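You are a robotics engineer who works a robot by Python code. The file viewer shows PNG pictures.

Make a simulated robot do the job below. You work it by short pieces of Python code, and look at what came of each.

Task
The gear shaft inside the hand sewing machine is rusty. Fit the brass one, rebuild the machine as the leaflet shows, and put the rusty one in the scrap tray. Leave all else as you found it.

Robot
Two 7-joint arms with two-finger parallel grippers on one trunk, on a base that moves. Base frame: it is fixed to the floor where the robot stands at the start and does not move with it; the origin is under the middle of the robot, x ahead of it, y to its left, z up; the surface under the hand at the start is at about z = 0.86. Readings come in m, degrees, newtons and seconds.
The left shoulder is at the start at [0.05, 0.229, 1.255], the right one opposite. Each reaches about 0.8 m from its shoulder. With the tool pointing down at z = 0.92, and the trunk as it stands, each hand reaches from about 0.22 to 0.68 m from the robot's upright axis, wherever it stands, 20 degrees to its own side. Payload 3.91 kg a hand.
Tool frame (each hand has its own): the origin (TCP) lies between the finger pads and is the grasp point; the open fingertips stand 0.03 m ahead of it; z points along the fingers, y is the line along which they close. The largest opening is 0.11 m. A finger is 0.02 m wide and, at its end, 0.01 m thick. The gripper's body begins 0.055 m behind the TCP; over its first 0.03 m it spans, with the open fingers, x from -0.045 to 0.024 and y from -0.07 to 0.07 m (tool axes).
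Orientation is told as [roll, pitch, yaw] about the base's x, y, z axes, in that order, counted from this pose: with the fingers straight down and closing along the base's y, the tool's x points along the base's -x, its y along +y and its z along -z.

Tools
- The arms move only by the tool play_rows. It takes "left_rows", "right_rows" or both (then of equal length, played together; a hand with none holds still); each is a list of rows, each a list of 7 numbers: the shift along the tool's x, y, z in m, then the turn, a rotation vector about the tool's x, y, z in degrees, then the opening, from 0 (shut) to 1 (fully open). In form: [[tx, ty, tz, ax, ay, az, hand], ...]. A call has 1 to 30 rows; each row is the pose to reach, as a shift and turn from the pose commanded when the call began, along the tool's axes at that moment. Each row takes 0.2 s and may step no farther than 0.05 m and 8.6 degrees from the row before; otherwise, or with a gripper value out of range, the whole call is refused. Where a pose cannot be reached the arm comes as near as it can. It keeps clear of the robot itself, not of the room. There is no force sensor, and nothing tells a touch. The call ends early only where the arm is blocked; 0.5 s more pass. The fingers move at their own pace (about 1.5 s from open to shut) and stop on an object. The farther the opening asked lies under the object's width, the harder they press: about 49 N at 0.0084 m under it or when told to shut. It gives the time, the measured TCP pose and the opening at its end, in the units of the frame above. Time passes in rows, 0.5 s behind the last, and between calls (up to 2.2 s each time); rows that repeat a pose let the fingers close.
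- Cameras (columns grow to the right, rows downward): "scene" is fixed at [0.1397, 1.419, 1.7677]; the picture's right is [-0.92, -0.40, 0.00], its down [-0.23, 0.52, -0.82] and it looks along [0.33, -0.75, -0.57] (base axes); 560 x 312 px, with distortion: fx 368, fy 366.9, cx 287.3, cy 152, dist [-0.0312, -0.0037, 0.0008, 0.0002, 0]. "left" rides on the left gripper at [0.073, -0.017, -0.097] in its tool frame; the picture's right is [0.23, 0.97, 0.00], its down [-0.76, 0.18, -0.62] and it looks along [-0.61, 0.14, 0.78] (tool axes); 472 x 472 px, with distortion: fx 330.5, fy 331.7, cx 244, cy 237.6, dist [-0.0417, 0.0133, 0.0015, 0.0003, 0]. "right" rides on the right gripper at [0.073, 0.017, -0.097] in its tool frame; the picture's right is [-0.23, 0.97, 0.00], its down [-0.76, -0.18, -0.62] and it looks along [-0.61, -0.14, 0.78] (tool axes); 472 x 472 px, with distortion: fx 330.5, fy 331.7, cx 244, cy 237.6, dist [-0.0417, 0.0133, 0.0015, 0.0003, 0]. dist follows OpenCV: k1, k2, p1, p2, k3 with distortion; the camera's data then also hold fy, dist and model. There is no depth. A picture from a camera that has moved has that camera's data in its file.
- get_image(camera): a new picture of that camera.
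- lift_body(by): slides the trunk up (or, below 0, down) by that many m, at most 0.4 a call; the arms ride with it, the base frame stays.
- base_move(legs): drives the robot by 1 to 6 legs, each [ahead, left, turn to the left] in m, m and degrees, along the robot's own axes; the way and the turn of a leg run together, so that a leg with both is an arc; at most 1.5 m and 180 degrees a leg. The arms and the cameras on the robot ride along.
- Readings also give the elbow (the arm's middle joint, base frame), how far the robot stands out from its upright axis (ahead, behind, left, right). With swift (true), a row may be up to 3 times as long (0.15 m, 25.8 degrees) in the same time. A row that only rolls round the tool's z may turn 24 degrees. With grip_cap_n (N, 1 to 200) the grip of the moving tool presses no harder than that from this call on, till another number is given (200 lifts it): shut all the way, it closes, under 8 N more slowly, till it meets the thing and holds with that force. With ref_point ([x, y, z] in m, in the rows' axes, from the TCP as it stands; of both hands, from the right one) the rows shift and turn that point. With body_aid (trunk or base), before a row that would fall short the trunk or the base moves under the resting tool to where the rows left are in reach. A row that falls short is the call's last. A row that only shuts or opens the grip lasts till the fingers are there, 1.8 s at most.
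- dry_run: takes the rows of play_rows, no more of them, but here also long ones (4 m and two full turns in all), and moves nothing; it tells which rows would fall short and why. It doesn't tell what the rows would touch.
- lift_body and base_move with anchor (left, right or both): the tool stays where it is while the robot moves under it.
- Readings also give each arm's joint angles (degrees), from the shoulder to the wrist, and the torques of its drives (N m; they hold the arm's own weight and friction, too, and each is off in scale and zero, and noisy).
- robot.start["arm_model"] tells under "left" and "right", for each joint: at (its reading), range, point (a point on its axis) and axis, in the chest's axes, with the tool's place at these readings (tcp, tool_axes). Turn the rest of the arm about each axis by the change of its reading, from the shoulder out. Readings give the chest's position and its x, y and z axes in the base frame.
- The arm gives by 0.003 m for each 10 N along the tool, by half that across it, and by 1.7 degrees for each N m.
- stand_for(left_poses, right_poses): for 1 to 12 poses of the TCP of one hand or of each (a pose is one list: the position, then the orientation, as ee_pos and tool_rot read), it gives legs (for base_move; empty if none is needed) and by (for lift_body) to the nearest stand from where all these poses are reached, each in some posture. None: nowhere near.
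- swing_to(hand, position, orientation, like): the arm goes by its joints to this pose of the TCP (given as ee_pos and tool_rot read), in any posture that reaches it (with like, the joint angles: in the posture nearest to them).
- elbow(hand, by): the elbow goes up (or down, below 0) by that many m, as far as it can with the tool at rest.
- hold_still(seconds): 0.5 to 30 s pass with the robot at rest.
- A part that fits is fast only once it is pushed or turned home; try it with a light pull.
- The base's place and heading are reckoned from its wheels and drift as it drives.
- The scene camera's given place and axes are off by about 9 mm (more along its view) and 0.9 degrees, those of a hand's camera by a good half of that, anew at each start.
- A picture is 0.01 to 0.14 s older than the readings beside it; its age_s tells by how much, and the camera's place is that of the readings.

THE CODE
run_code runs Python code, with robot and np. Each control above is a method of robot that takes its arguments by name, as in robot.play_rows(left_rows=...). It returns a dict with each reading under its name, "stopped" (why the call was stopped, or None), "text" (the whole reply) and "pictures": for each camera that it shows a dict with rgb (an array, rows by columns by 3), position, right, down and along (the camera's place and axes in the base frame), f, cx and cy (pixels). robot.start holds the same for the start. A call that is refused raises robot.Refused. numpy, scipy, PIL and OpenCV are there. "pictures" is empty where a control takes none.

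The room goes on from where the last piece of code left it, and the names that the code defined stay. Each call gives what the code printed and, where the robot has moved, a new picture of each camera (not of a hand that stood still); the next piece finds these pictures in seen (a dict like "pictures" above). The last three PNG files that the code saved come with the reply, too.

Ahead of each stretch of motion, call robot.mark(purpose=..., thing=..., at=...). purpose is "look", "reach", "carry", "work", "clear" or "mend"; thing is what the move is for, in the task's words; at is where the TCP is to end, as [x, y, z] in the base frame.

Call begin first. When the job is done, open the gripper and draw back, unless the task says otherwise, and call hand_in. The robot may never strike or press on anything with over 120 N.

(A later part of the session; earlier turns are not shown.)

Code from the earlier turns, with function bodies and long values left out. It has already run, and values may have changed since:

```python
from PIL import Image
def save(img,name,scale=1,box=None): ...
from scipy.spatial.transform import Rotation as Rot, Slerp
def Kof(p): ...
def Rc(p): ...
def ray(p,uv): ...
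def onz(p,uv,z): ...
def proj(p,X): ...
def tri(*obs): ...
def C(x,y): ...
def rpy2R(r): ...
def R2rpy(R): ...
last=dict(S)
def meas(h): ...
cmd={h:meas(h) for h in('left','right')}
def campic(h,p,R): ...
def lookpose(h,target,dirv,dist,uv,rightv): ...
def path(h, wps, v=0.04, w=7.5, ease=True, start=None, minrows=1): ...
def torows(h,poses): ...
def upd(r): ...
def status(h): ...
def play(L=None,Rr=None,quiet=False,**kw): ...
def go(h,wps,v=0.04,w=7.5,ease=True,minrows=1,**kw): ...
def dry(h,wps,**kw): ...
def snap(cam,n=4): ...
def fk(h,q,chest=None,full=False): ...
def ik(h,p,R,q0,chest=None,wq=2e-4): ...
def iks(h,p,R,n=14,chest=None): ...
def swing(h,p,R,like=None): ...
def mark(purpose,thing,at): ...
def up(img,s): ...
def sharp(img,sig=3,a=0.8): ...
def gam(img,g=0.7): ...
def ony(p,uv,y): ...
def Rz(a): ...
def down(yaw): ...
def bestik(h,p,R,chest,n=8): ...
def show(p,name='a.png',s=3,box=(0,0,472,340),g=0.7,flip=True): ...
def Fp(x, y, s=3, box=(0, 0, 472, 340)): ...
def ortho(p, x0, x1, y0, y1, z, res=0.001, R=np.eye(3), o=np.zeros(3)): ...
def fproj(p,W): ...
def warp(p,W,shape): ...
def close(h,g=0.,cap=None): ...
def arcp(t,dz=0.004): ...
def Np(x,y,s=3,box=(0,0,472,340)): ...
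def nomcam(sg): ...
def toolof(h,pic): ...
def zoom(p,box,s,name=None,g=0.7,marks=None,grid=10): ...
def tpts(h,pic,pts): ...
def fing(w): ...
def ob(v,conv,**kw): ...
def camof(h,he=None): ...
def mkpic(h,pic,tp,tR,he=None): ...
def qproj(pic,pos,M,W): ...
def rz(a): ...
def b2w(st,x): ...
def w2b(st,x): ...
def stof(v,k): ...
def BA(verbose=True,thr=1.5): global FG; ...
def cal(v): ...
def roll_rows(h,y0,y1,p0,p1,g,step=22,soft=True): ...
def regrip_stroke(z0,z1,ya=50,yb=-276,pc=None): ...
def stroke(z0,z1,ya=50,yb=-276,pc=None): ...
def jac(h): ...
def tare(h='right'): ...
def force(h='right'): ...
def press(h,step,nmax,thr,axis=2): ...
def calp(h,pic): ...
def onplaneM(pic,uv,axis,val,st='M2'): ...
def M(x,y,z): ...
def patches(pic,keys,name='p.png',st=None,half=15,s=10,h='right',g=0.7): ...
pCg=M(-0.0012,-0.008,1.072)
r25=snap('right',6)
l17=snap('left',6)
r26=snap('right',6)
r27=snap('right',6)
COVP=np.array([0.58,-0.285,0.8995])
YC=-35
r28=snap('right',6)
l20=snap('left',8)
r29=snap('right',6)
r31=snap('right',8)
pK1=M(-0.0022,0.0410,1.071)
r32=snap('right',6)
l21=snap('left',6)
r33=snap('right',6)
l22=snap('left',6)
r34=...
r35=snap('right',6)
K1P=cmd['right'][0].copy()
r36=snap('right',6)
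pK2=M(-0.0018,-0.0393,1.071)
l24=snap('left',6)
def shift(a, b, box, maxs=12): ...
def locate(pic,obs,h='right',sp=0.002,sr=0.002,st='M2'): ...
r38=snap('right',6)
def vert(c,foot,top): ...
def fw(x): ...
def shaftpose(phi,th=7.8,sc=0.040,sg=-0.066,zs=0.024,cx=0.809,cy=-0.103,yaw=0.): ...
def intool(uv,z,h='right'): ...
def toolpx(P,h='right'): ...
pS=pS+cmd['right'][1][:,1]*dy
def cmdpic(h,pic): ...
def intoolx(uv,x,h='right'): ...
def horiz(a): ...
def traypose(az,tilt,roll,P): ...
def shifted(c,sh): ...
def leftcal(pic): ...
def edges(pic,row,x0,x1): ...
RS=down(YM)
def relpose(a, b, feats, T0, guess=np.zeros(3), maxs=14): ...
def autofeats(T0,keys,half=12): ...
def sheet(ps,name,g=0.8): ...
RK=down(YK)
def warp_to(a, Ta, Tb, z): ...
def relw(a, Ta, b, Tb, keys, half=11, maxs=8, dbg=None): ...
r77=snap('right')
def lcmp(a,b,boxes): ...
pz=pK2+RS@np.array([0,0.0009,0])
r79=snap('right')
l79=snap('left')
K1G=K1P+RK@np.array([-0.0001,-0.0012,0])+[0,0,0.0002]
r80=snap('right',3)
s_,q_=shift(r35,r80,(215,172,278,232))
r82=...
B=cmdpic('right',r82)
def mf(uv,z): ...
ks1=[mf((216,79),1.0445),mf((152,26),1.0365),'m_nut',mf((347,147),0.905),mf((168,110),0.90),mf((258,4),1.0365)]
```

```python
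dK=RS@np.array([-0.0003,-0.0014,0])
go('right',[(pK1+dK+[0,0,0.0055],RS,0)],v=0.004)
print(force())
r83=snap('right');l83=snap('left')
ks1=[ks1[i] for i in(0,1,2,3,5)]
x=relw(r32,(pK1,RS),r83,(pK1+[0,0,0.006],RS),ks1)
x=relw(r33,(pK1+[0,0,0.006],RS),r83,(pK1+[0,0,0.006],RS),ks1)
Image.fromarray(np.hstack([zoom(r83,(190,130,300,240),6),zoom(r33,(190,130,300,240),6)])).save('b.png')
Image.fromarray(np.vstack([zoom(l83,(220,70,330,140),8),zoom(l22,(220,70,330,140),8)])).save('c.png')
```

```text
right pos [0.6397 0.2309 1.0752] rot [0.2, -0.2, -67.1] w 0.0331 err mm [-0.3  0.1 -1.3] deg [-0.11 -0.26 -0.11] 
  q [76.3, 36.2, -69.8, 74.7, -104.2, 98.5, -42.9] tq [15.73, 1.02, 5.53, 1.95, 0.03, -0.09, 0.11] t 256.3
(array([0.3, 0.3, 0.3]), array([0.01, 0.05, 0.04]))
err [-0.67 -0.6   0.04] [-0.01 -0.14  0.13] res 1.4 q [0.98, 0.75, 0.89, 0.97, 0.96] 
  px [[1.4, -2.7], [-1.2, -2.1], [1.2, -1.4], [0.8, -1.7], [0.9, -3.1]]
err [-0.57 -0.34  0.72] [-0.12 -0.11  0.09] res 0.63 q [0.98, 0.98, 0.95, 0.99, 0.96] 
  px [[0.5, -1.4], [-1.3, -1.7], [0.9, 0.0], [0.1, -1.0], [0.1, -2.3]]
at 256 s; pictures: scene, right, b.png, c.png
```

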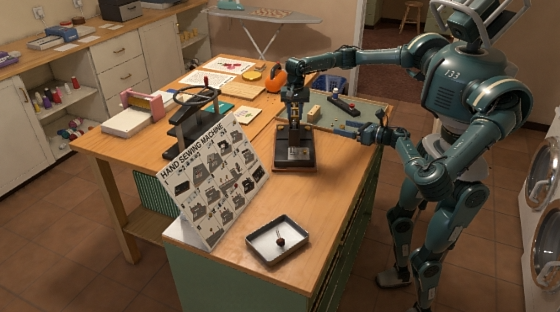

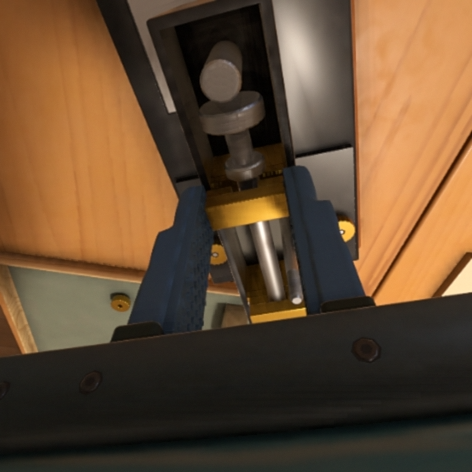

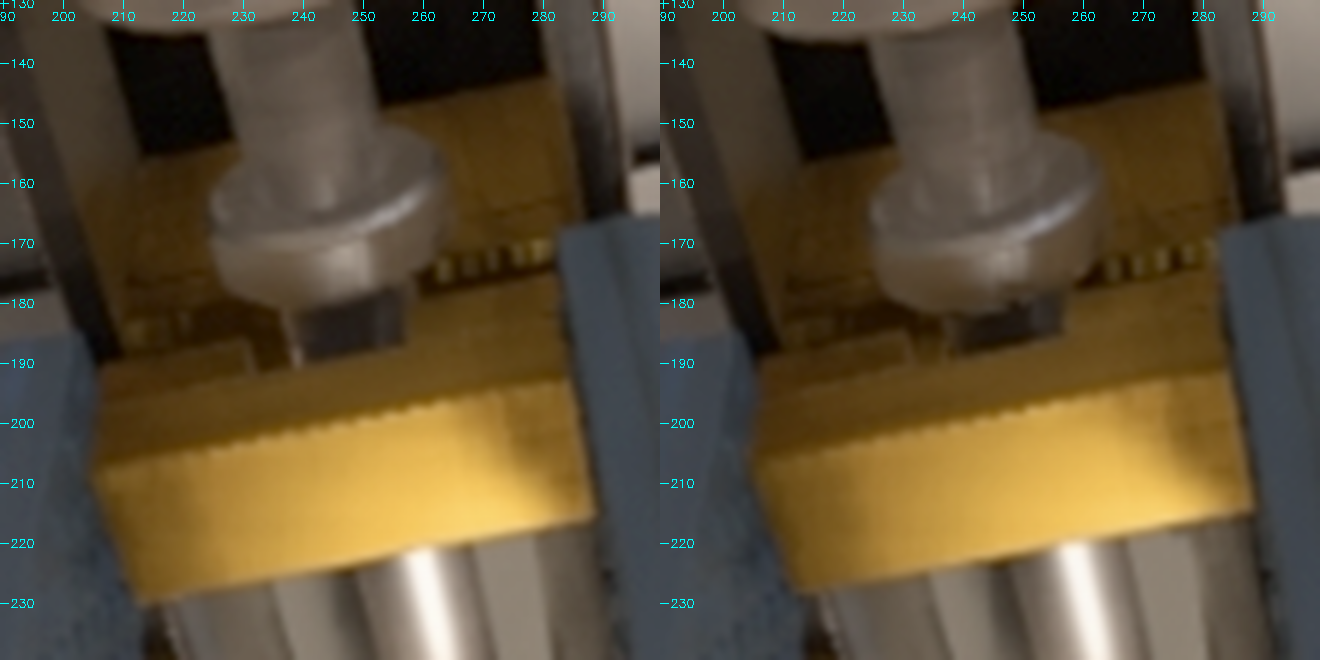

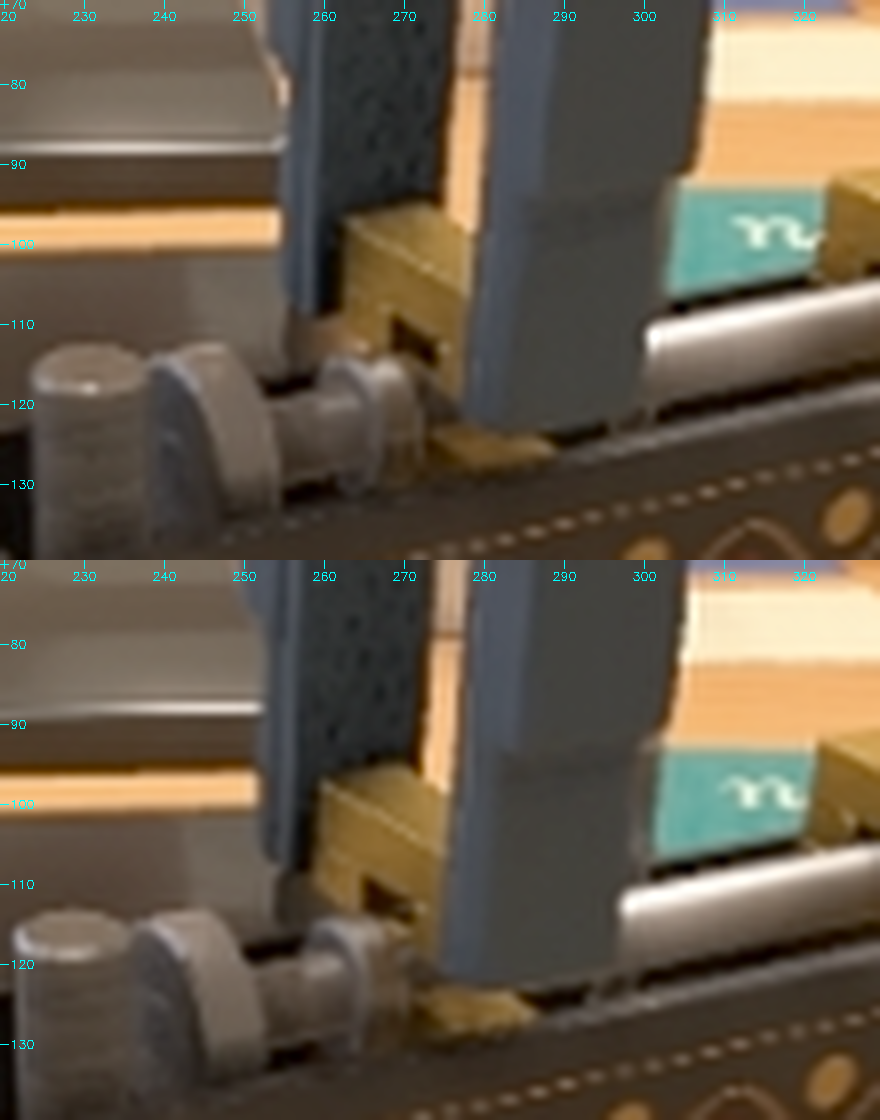

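```python
dK=RS@np.array([0.0002,-0.0010,0])
go('right',[(pK1+dK+[0,0,0.002],RS,0),(pK1+dK+[0,0,-0.0035],RS,0)],v=0.0035)
print(force())
r84=snap('right');l84=snap('left')
x=relw(r32,(pK1,RS),r84,(pK1,RS),ks1)
lcmp(l21,l84,dict(body=(235,140,330,165),cap=(256,100,277,116),finger=(276,115,300,132)))
Image.fromarray(np.hstack([zoom(r84,(190,130,300,240),6),zoom(r32,(190,130,300,240),6)])).save('b.png')
Image.fromarray(np.vstack([zoom(l84,(220,70,330,140),8),zoom(l21,(220,70,330,140),8)])).save('c.png')
```

```text
right pos [0.6415 0.2318 1.0716] rot [0.4, -0.1, -67.2] w 0.0331 err mm [1.4 0.4 4.1] deg [ 0.06 -0.41 -0.21] 
  q [75.8, 36.1, -69.9, 74.4, -104.6, 97.6, -43.1] tq [11.76, 0.24, 3.22, 2.25, 0.52, 0.17, 0.14] t 257.7
(array([-2.9,  0. , -6.5]), array([-0.01, -0.01,  0.01]))
err [-0.83  0.8   0.32] [-0.17 -0.    0.07] res 0.19 q [0.98, 0.98, 0.95, 0.98, 0.96] 
  px [[-3.4, -1.8], [-3.9, -1.8], [-1.7, -0.4], [-1.6, -0.7], [-3.6, -2.1]]
body (array([ 1.2968, -0.1837]), 0.96); cap (array([ 2.0832, -0.9715]), 0.97); finger (array([ 1.7174, -0.5436]), 0.91);
at 258 s; pictures: scene, right, b.png, c.png
```

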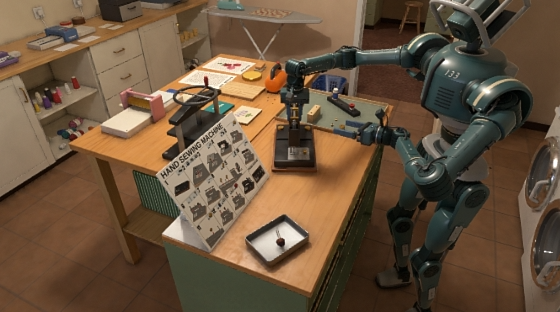

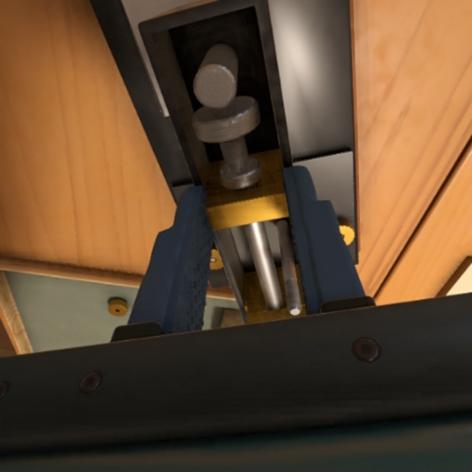

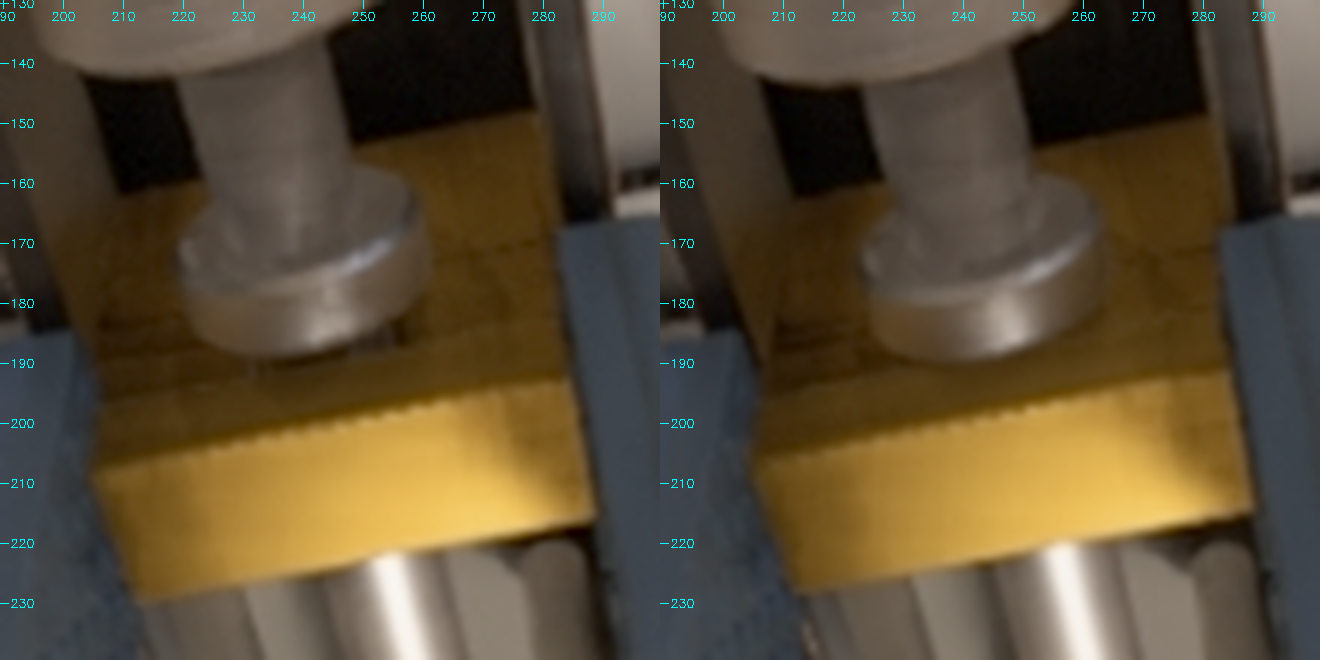

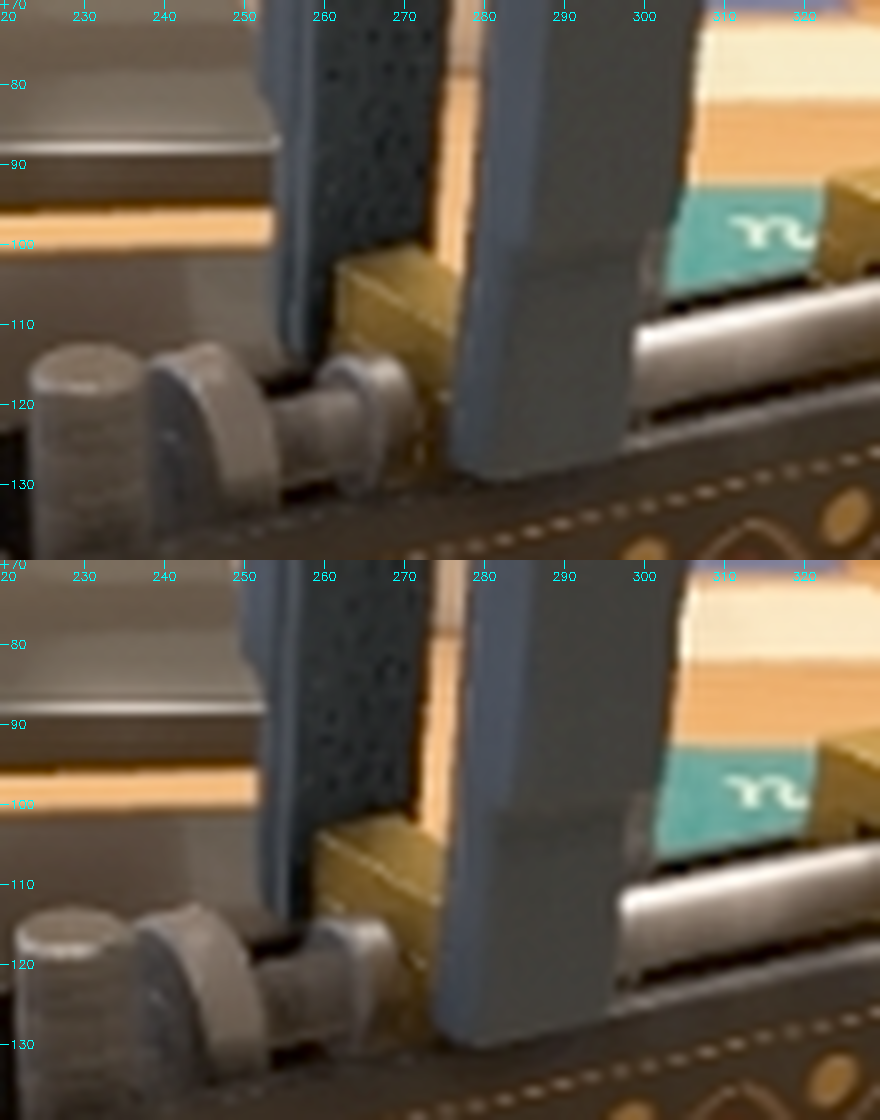

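```python
mark('work','bearing cap',pK1)
dK=RS@np.array([0.0011,-0.0013,0])
go('right',[(pK1+dK+[0,0,0.0003],RS,0),(pK1+dK+[0,0,-0.0012],RS,0)],v=0.002,ease=False)
print(force())
r85=snap('right');l85=snap('left')
x=relw(r32,(pK1,RS),r85,(pK1,RS),ks1)
lcmp(l21,l85,dict(body=(235,140,330,165),cap=(256,100,277,116),finger=(276,115,300,132)))
Image.fromarray(np.hstack([zoom(r85,(190,130,300,240),6,g=.55),zoom(r32,(190,130,300,240),6,g=.55)])).save('b.png')
```

```text
right pos [0.6415 0.2319 1.0716] rot [0.4, -0.1, -67.2] w 0.0331 err mm [ 2.  -0.2  1.8] deg [ 0.06 -0.41 -0.21] 
  q [75.8, 36.2, -69.9, 74.6, -104.5, 97.7, -43.0] tq [14.11, -0.28, 4.67, 2.72, 0.89, 0.48, 0.16] t 258.4
(array([-4.9, -0.6, -0.9]), array([-0.04,  0.08, -0.01]))
err [-0.81  0.79  0.32] [-0.18 -0.02  0.07] res 0.15 q [0.98, 0.98, 0.95, 0.98, 0.96] 
  px [[-3.3, -1.7], [-3.9, -1.8], [-1.7, -0.4], [-1.6, -0.8], [-3.6, -2.1]]
body (array([ 2.2538, -0.5364]), 0.94); cap (array([ 2.2823, -1.0581]), 0.96); finger (array([ 2.0887, -0.7735]), 0.92);
at 258 s; pictures: scene, b.png
```

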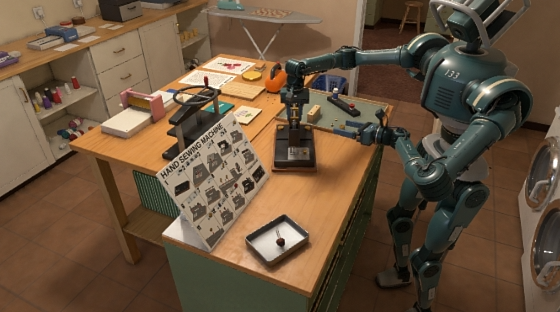

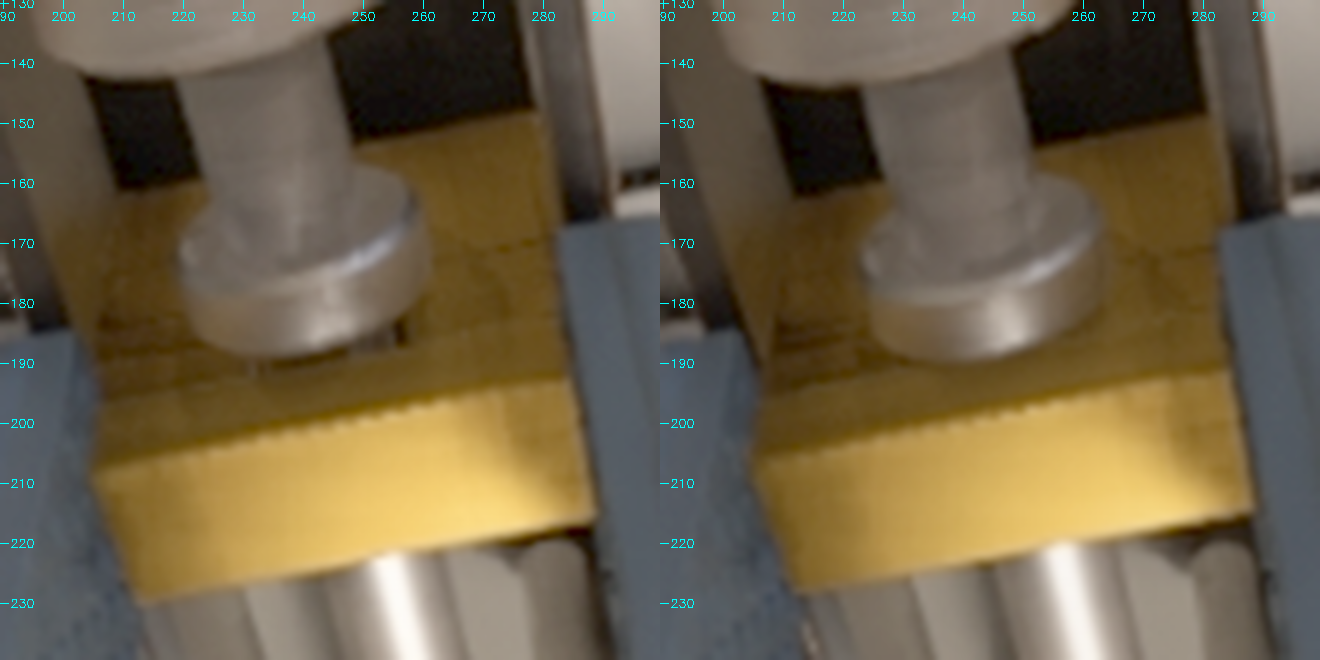

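```python
for nm,l in(('85',l85),('84',l84),('21',l21)):
    print(nm,end=' ');lcmp(l20,l,dict(body=(235,140,330,165),rim=(200,120,240,146),bar=(220,110,240,135),collar=(256,113,270,132),cap=(260,100,274,113),cap2=(320,88,350,114)))
Image.fromarray(np.vstack([zoom(l85,(235,90,305,135),12),zoom(l20,(235,90,305,135),12)])).save('c.png')
def shaft_y(p,v,u0,u1,z=0.034):
    return None
Image.fromarray(np.hstack([zoom(r85,(220,200,300,300),6),zoom(r32,(220,200,300,300),6),zoom(r77,(220,60,300,160),6)])).save('b.png')
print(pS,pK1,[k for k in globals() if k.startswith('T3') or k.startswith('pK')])
sheet([r31,r34],'a.png')
```

```text
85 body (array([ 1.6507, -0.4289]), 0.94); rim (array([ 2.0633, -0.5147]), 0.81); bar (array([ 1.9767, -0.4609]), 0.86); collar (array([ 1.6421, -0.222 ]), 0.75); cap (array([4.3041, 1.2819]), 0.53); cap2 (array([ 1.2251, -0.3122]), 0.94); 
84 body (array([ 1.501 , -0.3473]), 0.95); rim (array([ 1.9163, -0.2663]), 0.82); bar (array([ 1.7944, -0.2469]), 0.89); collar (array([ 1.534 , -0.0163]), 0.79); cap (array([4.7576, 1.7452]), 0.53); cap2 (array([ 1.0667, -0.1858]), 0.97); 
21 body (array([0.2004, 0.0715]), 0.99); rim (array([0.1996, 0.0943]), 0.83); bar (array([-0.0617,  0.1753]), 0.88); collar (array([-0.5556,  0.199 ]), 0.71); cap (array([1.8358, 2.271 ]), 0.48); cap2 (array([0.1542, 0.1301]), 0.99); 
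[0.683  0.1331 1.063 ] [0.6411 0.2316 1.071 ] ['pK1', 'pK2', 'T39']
at 258 s; pictures: c.png, b.png, a.png
```

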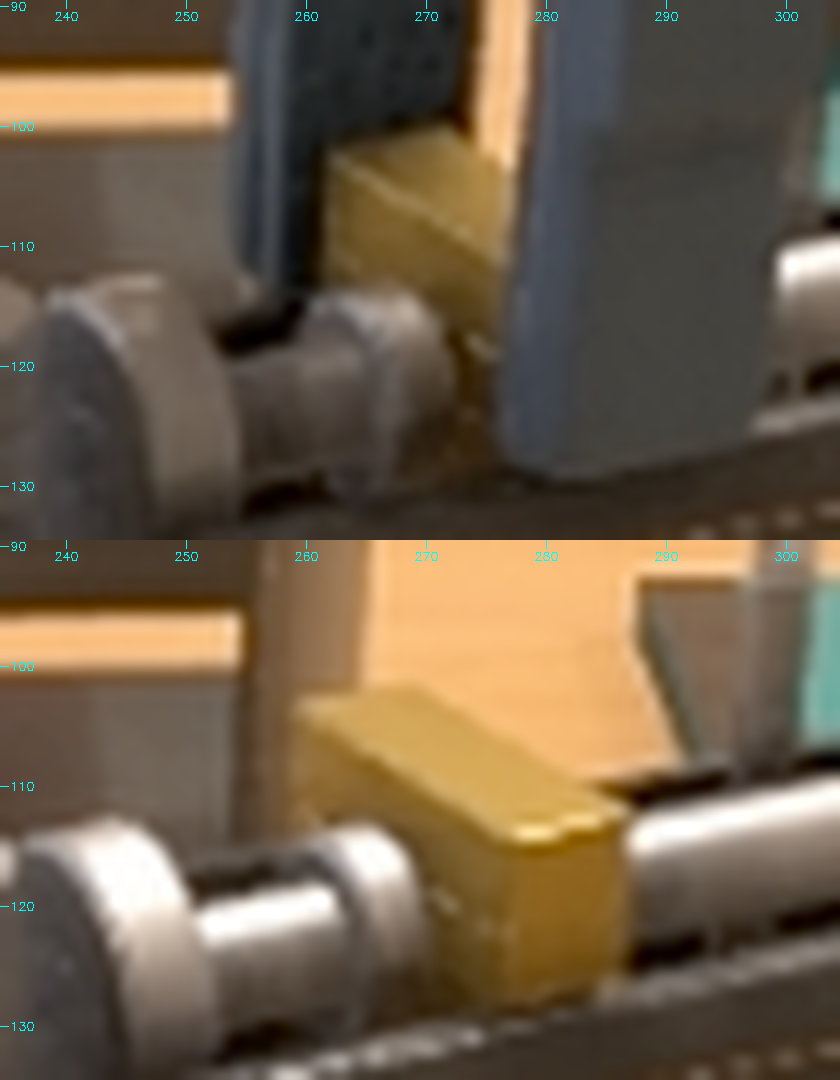

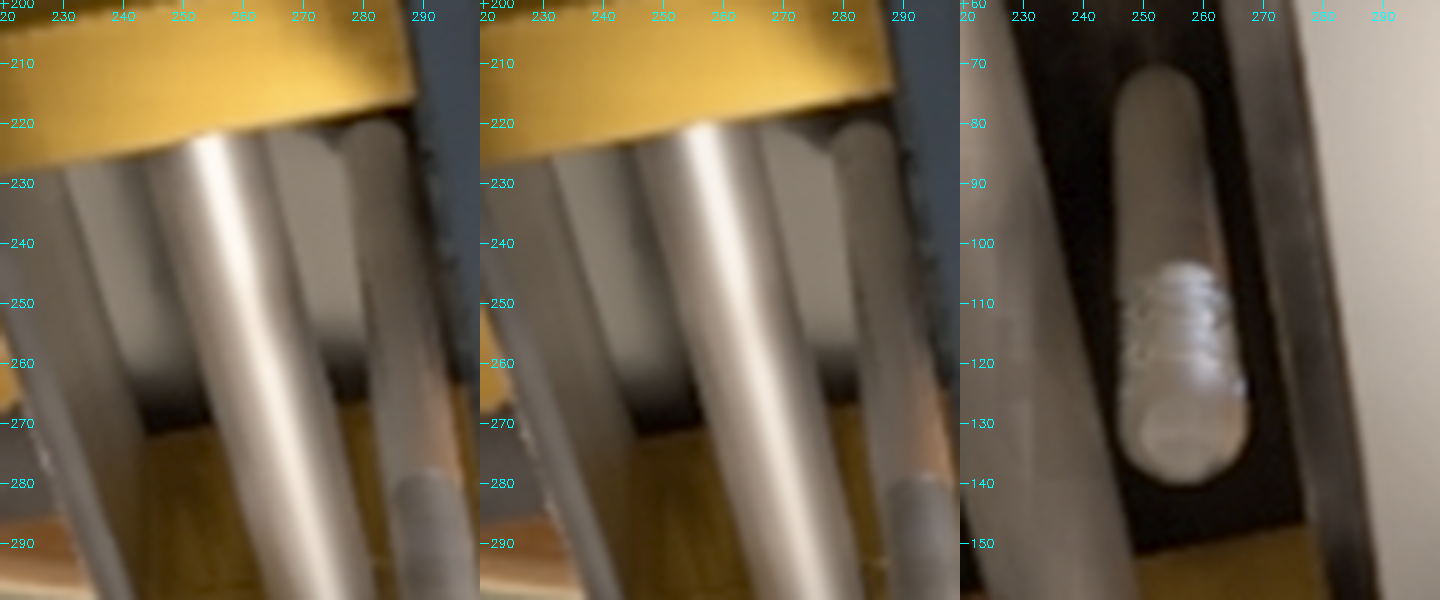

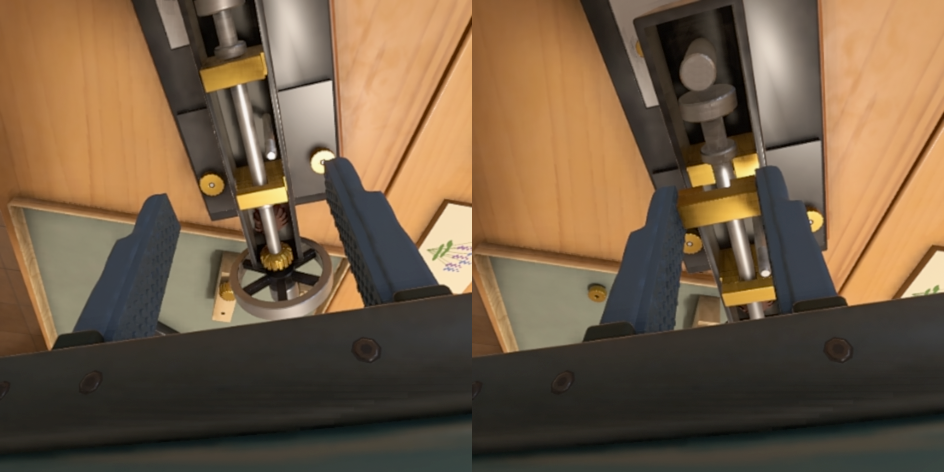

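```python
def edges(p,v,u0,u1):
    g=np.sqrt(p['rgb'][v-2:v+3].astype(float).mean(2)+8);return g
for nm,p in(('85',r85),('32',r32)):
    out=[]
    for v in (235,250,262):
        row=p['rgb'][v].astype(float).mean(1); out.append((v,np.round(row[240:282]).astype(int).tolist()))
    print(nm,*out,sep='\n')
for uv in[(255.5,230),(257.3,230)]: print(np.round(intool(uv,0.034)*1e3,2))
for nm,p in(('77',r77),('38',r38)):
    for v in (100,140): print(nm,v,np.round(p['rgb'][v].astype(float).mean(1)[200:256]).astype(int).tolist())
```

```text
85
(235, [74, 67, 60, 52, 46, 44, 53, 63, 66, 73, 86, 98, 110, 131, 163, 203, 237, 247, 244, 226, 187, 149, 120, 104, 89, 77, 71, 86, 98, 98, 98, 98, 98, 98, 98, 99, 99, 95, 78, 63, 55, 52])
(250, [94, 91, 89, 86, 81, 72, 60, 52, 47, 44, 52, 67, 72, 77, 89, 103, 117, 134, 158, 188, 216, 227, 215, 178, 140, 112, 94, 78, 60, 50, 60, 84, 95, 95, 95, 93, 94, 94, 96, 92, 57, 39])
(262, [35, 33, 36, 37, 37, 35, 34, 33, 31, 30, 27, 25, 23, 32, 57, 72, 78, 88, 103, 118, 132, 155, 185, 217, 234, 231, 208, 172, 138, 106, 87, 70, 60, 56, 26, 8, 10, 11, 10, 9, 10, 26])
32
(235, [80, 75, 70, 63, 55, 43, 36, 35, 43, 54, 58, 65, 75, 84, 97, 117, 143, 179, 216, 234, 237, 224, 191, 152, 123, 102, 89, 79, 68, 74, 92, 95, 94, 93, 94, 94, 94, 94, 94, 90, 71, 58])
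(250, [88, 89, 87, 86, 83, 77, 70, 62, 55, 49, 45, 42, 51, 70, 81, 86, 95, 107, 117, 131, 154, 182, 211, 222, 212, 183, 147, 118, 95, 79, 65, 53, 58, 84, 91, 91, 90, 91, 92, 92, 93, 81])
(262, [46, 40, 34, 39, 42, 41, 40, 38, 35, 33, 30, 28, 24, 20, 14, 25, 54, 65, 71, 85, 103, 116, 130, 152, 180, 208, 224, 221, 196, 160, 125, 97, 79, 65, 56, 48, 26, 16, 16, 16, 15, 14])
[-21.64  -0.36  34.  ]
[-21.83   0.49  34.  ]
77 100 [3, 3, 3, 3, 3, 3, 3, 7, 26, 47, 52, 53, 56, 59, 62, 64, 68, 70, 72, 73, 75, 78, 81, 80, 77, 72, 63, 58, 56, 54, 52, 48, 41, 37, 35, 31, 16, 3, 1, 2, 2, 2, 3, 2, 2, 7, 26, 43, 48, 48, 48, 49, 47, 45, 44, 43]
77 140 [16, 14, 6, 2, 1, 2, 3, 3, 3, 3, 3, 4, 5, 4, 3, 3, 4, 4, 8, 31, 50, 54, 55, 56, 57, 56, 58, 59, 61, 63, 65, 67, 62, 61, 61, 61, 60, 59, 57, 55, 52, 50, 47, 44, 38, 27, 8, 3, 3, 3, 2, 2, 4, 11, 21, 25]
38 100 [4, 4, 3, 2, 3, 3, 4, 10, 25, 39, 47, 51, 53, 55, 58, 60, 63, 66, 68, 70, 71, 74, 77, 75, 70, 62, 59, 56, 55, 52, 47, 43, 41, 39, 35, 27, 10, 1, 1, 2, 2, 2, 2, 2, 12, 35, 42, 44, 46, 46, 46, 45, 44, 43, 43, 41]
38 140 [12, 7, 2, 1, 2, 2, 2, 2, 3, 2, 3, 4, 3, 3, 3, 3, 3, 4, 16, 40, 53, 54, 54, 53, 53, 54, 56, 57, 58, 58, 58, 56, 54, 53, 54, 53, 54, 53, 52, 50, 48, 46, 44, 43, 39, 16, 2, 2, 5, 13, 20, 34, 48, 56, 59, 59]
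at 258 s; pictures: none, as the robot has not moved
```

```python
dK=RS@np.array([0.0007,-0.0011,0])
go('right',[(pK1+dK+[0,0,0.0018],RS,0)],v=0.003,ease=False)
print(force())
r86=snap('right');l86=snap('left')
x=relw(r32,(pK1,RS),r86,(pK1,RS),ks1)
lcmp(l21,l86,dict(body=(235,140,330,165),cap=(256,100,277,116),finger=(276,115,300,132)))
Image.fromarray(np.hstack([zoom(r86,(190,130,300,240),6,g=.55),zoom(r32,(190,130,300,240),6,g=.55)])).save('b.png')
```

```text
right pos [0.6415 0.2319 1.0716] rot [0.4, -0.2, -67.2] w 0.0331 err mm [ 1.6  0.1 -1.2] deg [-0.03 -0.45 -0.21] 
  q [75.9, 36.2, -69.9, 74.6, -104.5, 97.7, -42.9] tq [16.46, -0.1, 5.6, 3.36, 0.94, 0.73, 0.21] t 259.0
(array([-6.1, -1.5,  3.8]), array([-0.09, -0.02, -0.06]))
err [-0.8   0.83  0.33] [-0.16 -0.04  0.08] res 0.21 q [0.97, 0.98, 0.93, 0.98, 0.96] 
  px [[-3.7, -1.5], [-4.0, -1.7], [-1.7, -0.4], [-1.6, -0.9], [-3.6, -2.1]]
body (array([ 1.653 , -0.4284]), 0.95); cap (array([ 2.4243, -1.0065]), 0.94); finger (array([ 2.3046, -0.7006]), 0.93);
at 259 s; pictures: scene, b.png
```

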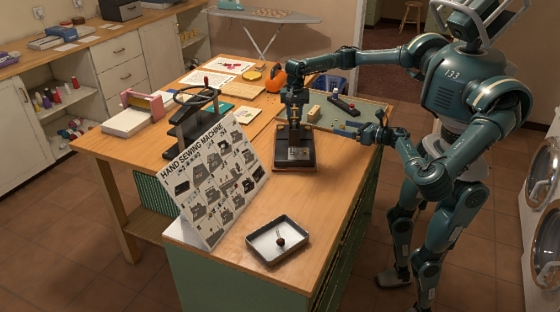

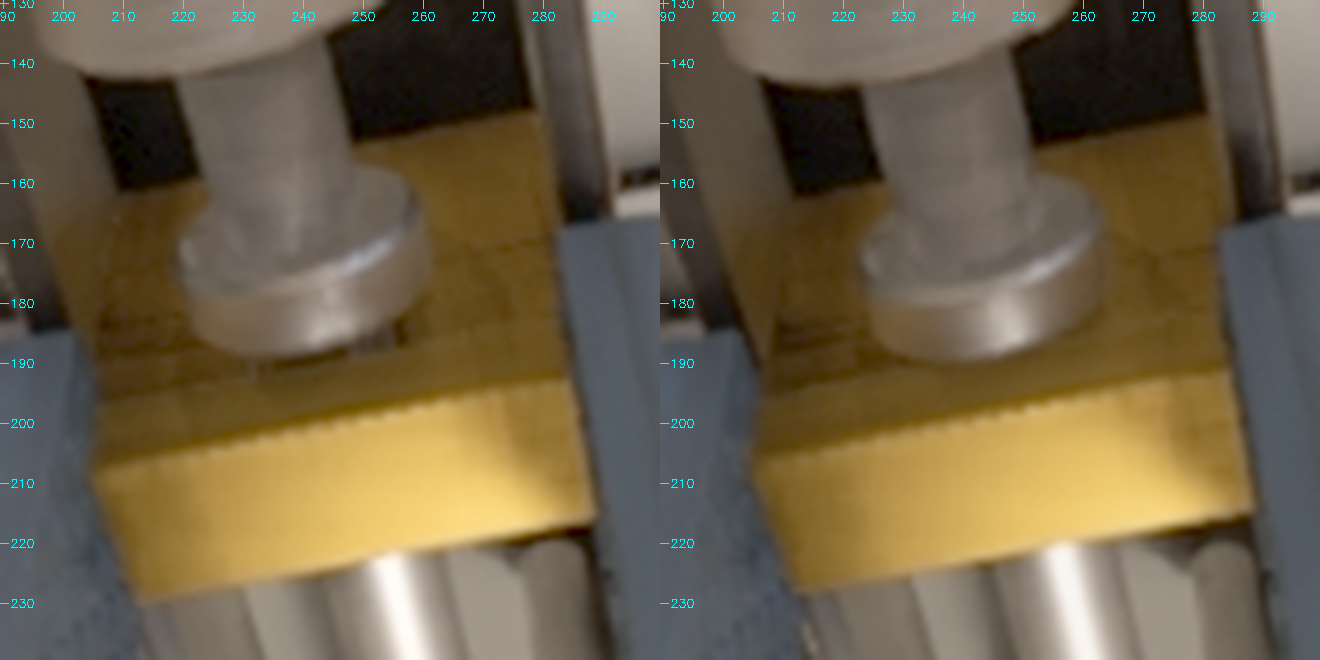

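```python
mark('clear','bearing cap',M(-0.01,0.0,1.135))
dK=RS@np.array([0.0,-0.0003,0]);pz=pK1+dK+[0,0,-0.0008]
play(Rr=[(pz,RS,0)],quiet=True);print(force())
close('right',0.40)
print(r31.get('tool'),r31['position'])
cm=camof('right'); p31=np.array(r31['position'])-RS@cm[0]; print(p31)
go('right',[(pz+[0,0,0.02],RS,0.40,0.02),(pz+[0,0,0.045],RS,0.45,0.03),(pCg+[0,0,0.062],RS,0.6)])
r87=snap('right');l87=snap('left')
lcmp(l20,l87,dict(body=(235,140,330,165),rim=(200,120,240,146),bar=(220,110,240,135),collar=(256,113,270,132),cap=(258,98,290,128),cap2=(320,88,350,114)))
Image.fromarray(np.vstack([zoom(l87,(235,80,365,135),9),zoom(l20,(235,80,365,135),9)])).save('c.png')
Image.fromarray(np.hstack([zoom(r87,(170,0,320,300),4),zoom(r31,(170,0,320,300),4)])).save('b.png')
```

```text
(array([-4. , -0.4,  0.4]), array([-0.05,  0.16,  0.05]))
right pos [0.6385 0.2316 1.0693] rot [-0.1, -0.2, -67.1] w 0.044 err mm [-2.4  0.1 -0.9] deg [-0.22  0.01 -0.11] 
  q [75.8, 36.0, -70.0, 74.4, -104.2, 98.0, -43.0] tq [16.15, 0.08, 5.4, 1.65, 0.05, 0.01, 0.13] t 260.1
None [0.6421 0.2725 1.248 ]
[0.6561 0.1973 1.1543]
right pos [0.6586 0.1866 1.1332] rot [-0.1, 0.1, -67.0] w 0.0663 err mm [-2.5 -0.5 -0.8] deg [ 0.05  0.13 -0.01] 
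  q [81.2, 42.1, -67.3, 76.2, -100.6, 104.5, -47.0] tq [15.65, 0.53, 5.31, 1.44, 0.0, 0.05, 0.15] t 261.4
body (array([ 1.671 , -0.2402]), 0.97); rim (array([ 2.1053, -0.2661]), 0.96); bar (array([ 2.113 , -0.2983]), 0.98); collar (array([1.6217, 0.2758]), 0.85); cap (array([1.7419, 0.0606]), 0.73); cap2 (array([ 1.2294, -0.0168]), 0.98);
at 261 s; pictures: scene, right, c.png, b.png
```

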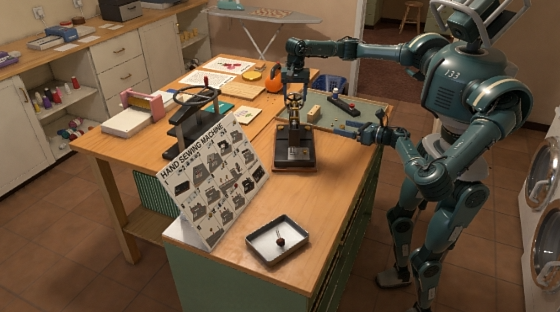

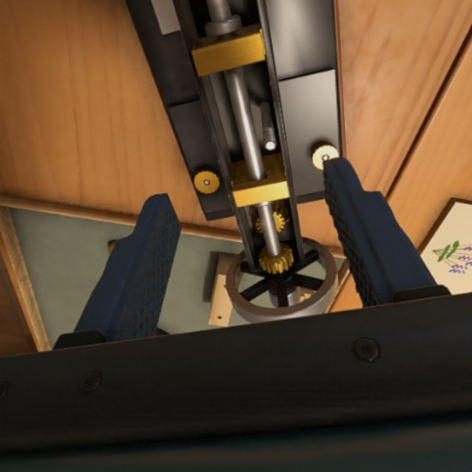

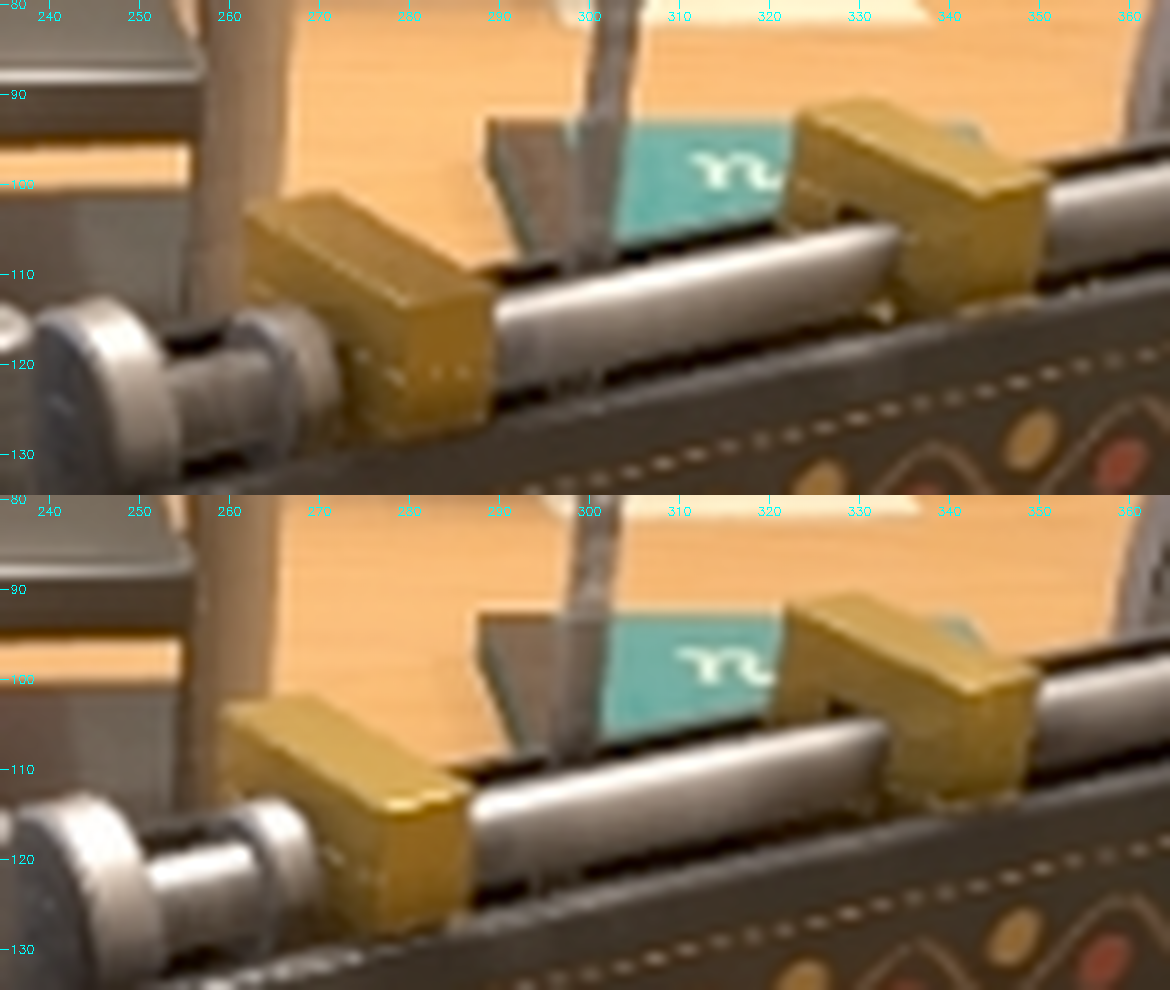

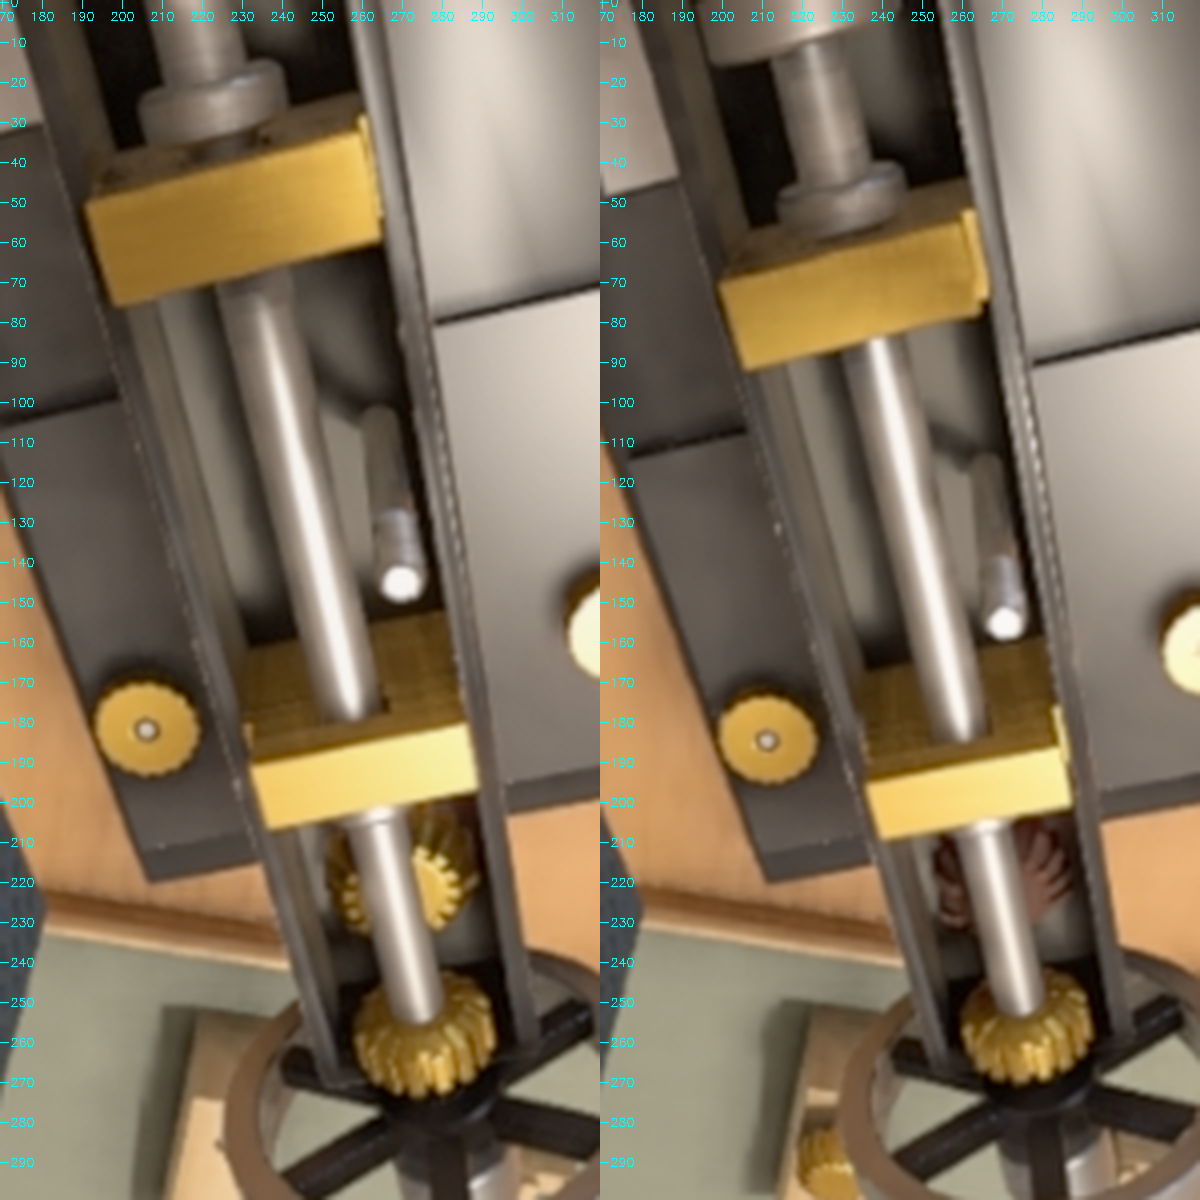

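```python
T31=(p31,RS)
ksc=['m_nut','m_fnut','m_bedWF',(0.06,0.018,0.905),(-0.06,0.018,0.905),(0.0,-0.088,1.045)]
x=relw(r31,T31,r87,cmd['right'],ksc,maxs=12,dbg='a.png')
Tb=(cmd['right'][0]+RS@x[:3],RS@Rot.from_rotvec(x[3:]).as_matrix())
def mf2(pic,T,uv,z):
    W=onz(mkpic('right',pic,*T),uv,z); o=M(0,0,0); return np.array([(W-o)@(M(1,0,0)-o),(W-o)@(M(0,1,0)-o)])*1e3
for nm,a,b in(('cap1',[(199.5,70.5),(259,54.5),(265,78),(205.5,92.5)],[(191,50),(258.5,32.5),(264.5,59),(198,76.5)]),('cap2',[(236,196),(283,187),(287,201),(240,209.5)],[(232,190),(285,180.5),(289,196.5),(236.5,207)])):
    A=np.array([mf2(r31,T31,u,1.0515) for u in a]);Bq=np.array([mf2(r87,Tb,u,1.0515) for u in b]);print(nm,np.round(A.mean(0),1),np.round(Bq.mean(0),1),np.round(Bq-A,1).tolist())
sheet([r28,r29,r25],'b.png');sheet([r26,r27,l17],'c.png')
```

```text
err [-1.96 -1.6  -2.75] [-0.26 -0.02  0.06] res 8.59 q [0.97, 0.98, 0.99, 0.94, 0.61, 0.96] 
  px [[1.7, -6.6], [0.4, -3.1], [-0.1, -2.7], [-4.1, -12.0], [1.8, 4.2], [1.0, -4.7]]
cap1 [-2.8 38.9] [-1.7 38. ] [[1.3, -0.6], [1.2, -1.2], [0.8, -0.7], [1.1, -1.0]]
cap2 [ -2.3 -43.4] [ -1.3 -42.3] [[1.0, 1.8], [1.3, 1.1], [1.1, 1.0], [0.6, 0.4]]
at 261 s; pictures: a.png, b.png, c.png
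```

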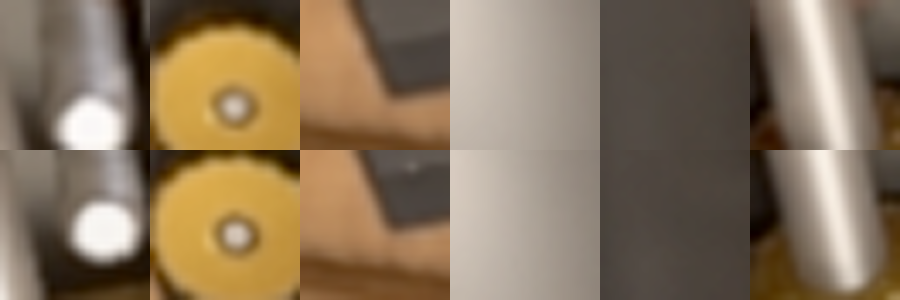

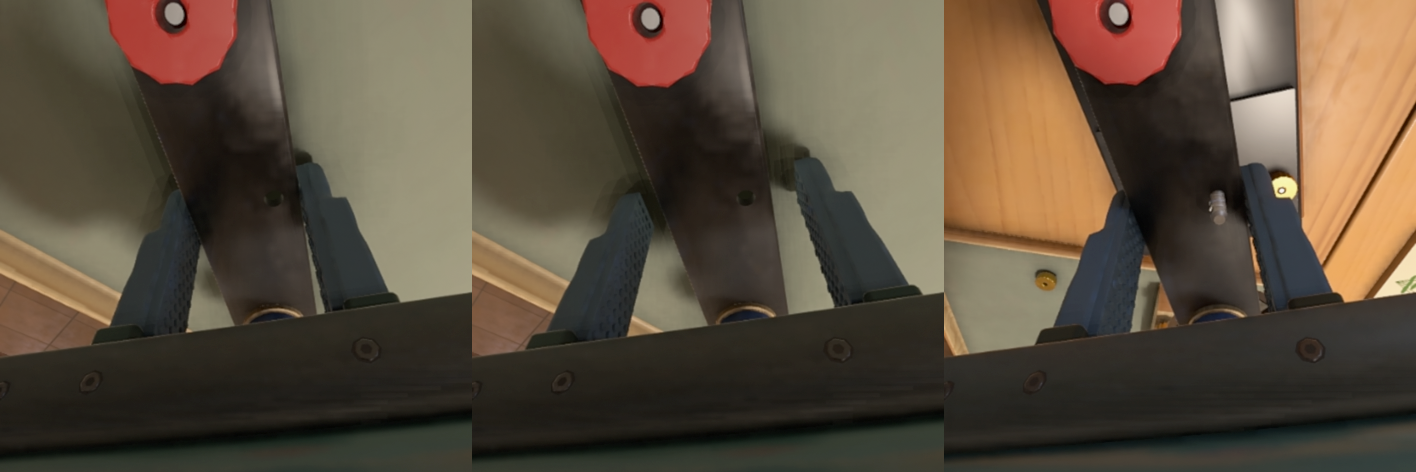

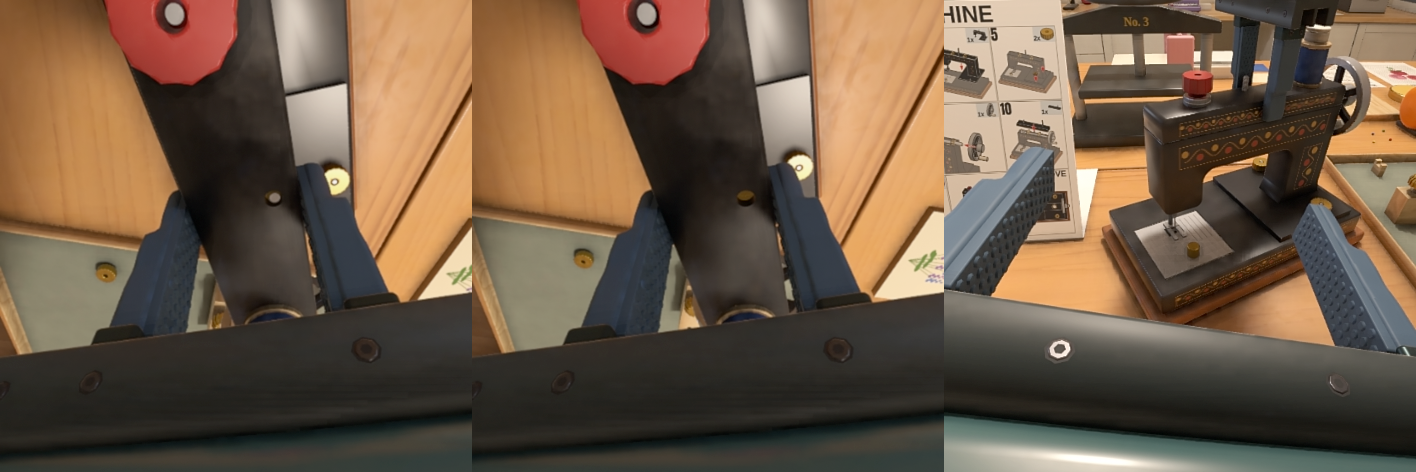

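```python
RC=down(YC)
mark('reach','top cover',COVP)
go('right',[(M(-0.075,-0.02,1.135),down(-62),0.6),((0.57,-0.03,1.10),down(-50),0.6),((0.58,-0.26,0.99),down(-37),0.6),(COVP+[0,0,0.055],RC,0.6),(COVP+[0,0,0.022],RC,0.6,0.025)])
r88=snap('right');sheet([r88,r29],'a.png')
ZC=COVP[2]-0.0145
def cov_off(ref,Tref,b,Tb):
    w1=warp_to(ref,Tref,Tb,Tref[0][2]-0.0135);w2=warp_to(ref,Tref,Tb,Tref[0][2]+0.0135)
    return w1,w2
w1,w2=cov_off(r28,(COVP,RC),r88,cmd['right'])
Image.fromarray(np.hstack([zoom(r88,(100,0,340,330),3),zoom(w1,(100,0,340,330),3)])).save('b.png')
```

```text
right pos [ 0.5777 -0.2857  0.9219] rot [0.2, 0.1, -35.3] w 0.0663 err mm [-2.3 -0.7  0.4] deg [ 0.22 -0.03 -0.3 ] 
  q [56.7, 102.9, -99.2, 87.9, -78.6, 48.8, -130.2] tq [3.44, 7.48, 4.58, -0.46, -0.06, 0.07, 0.16] t 265.3
at 265 s; pictures: scene, right, a.png, b.png
```

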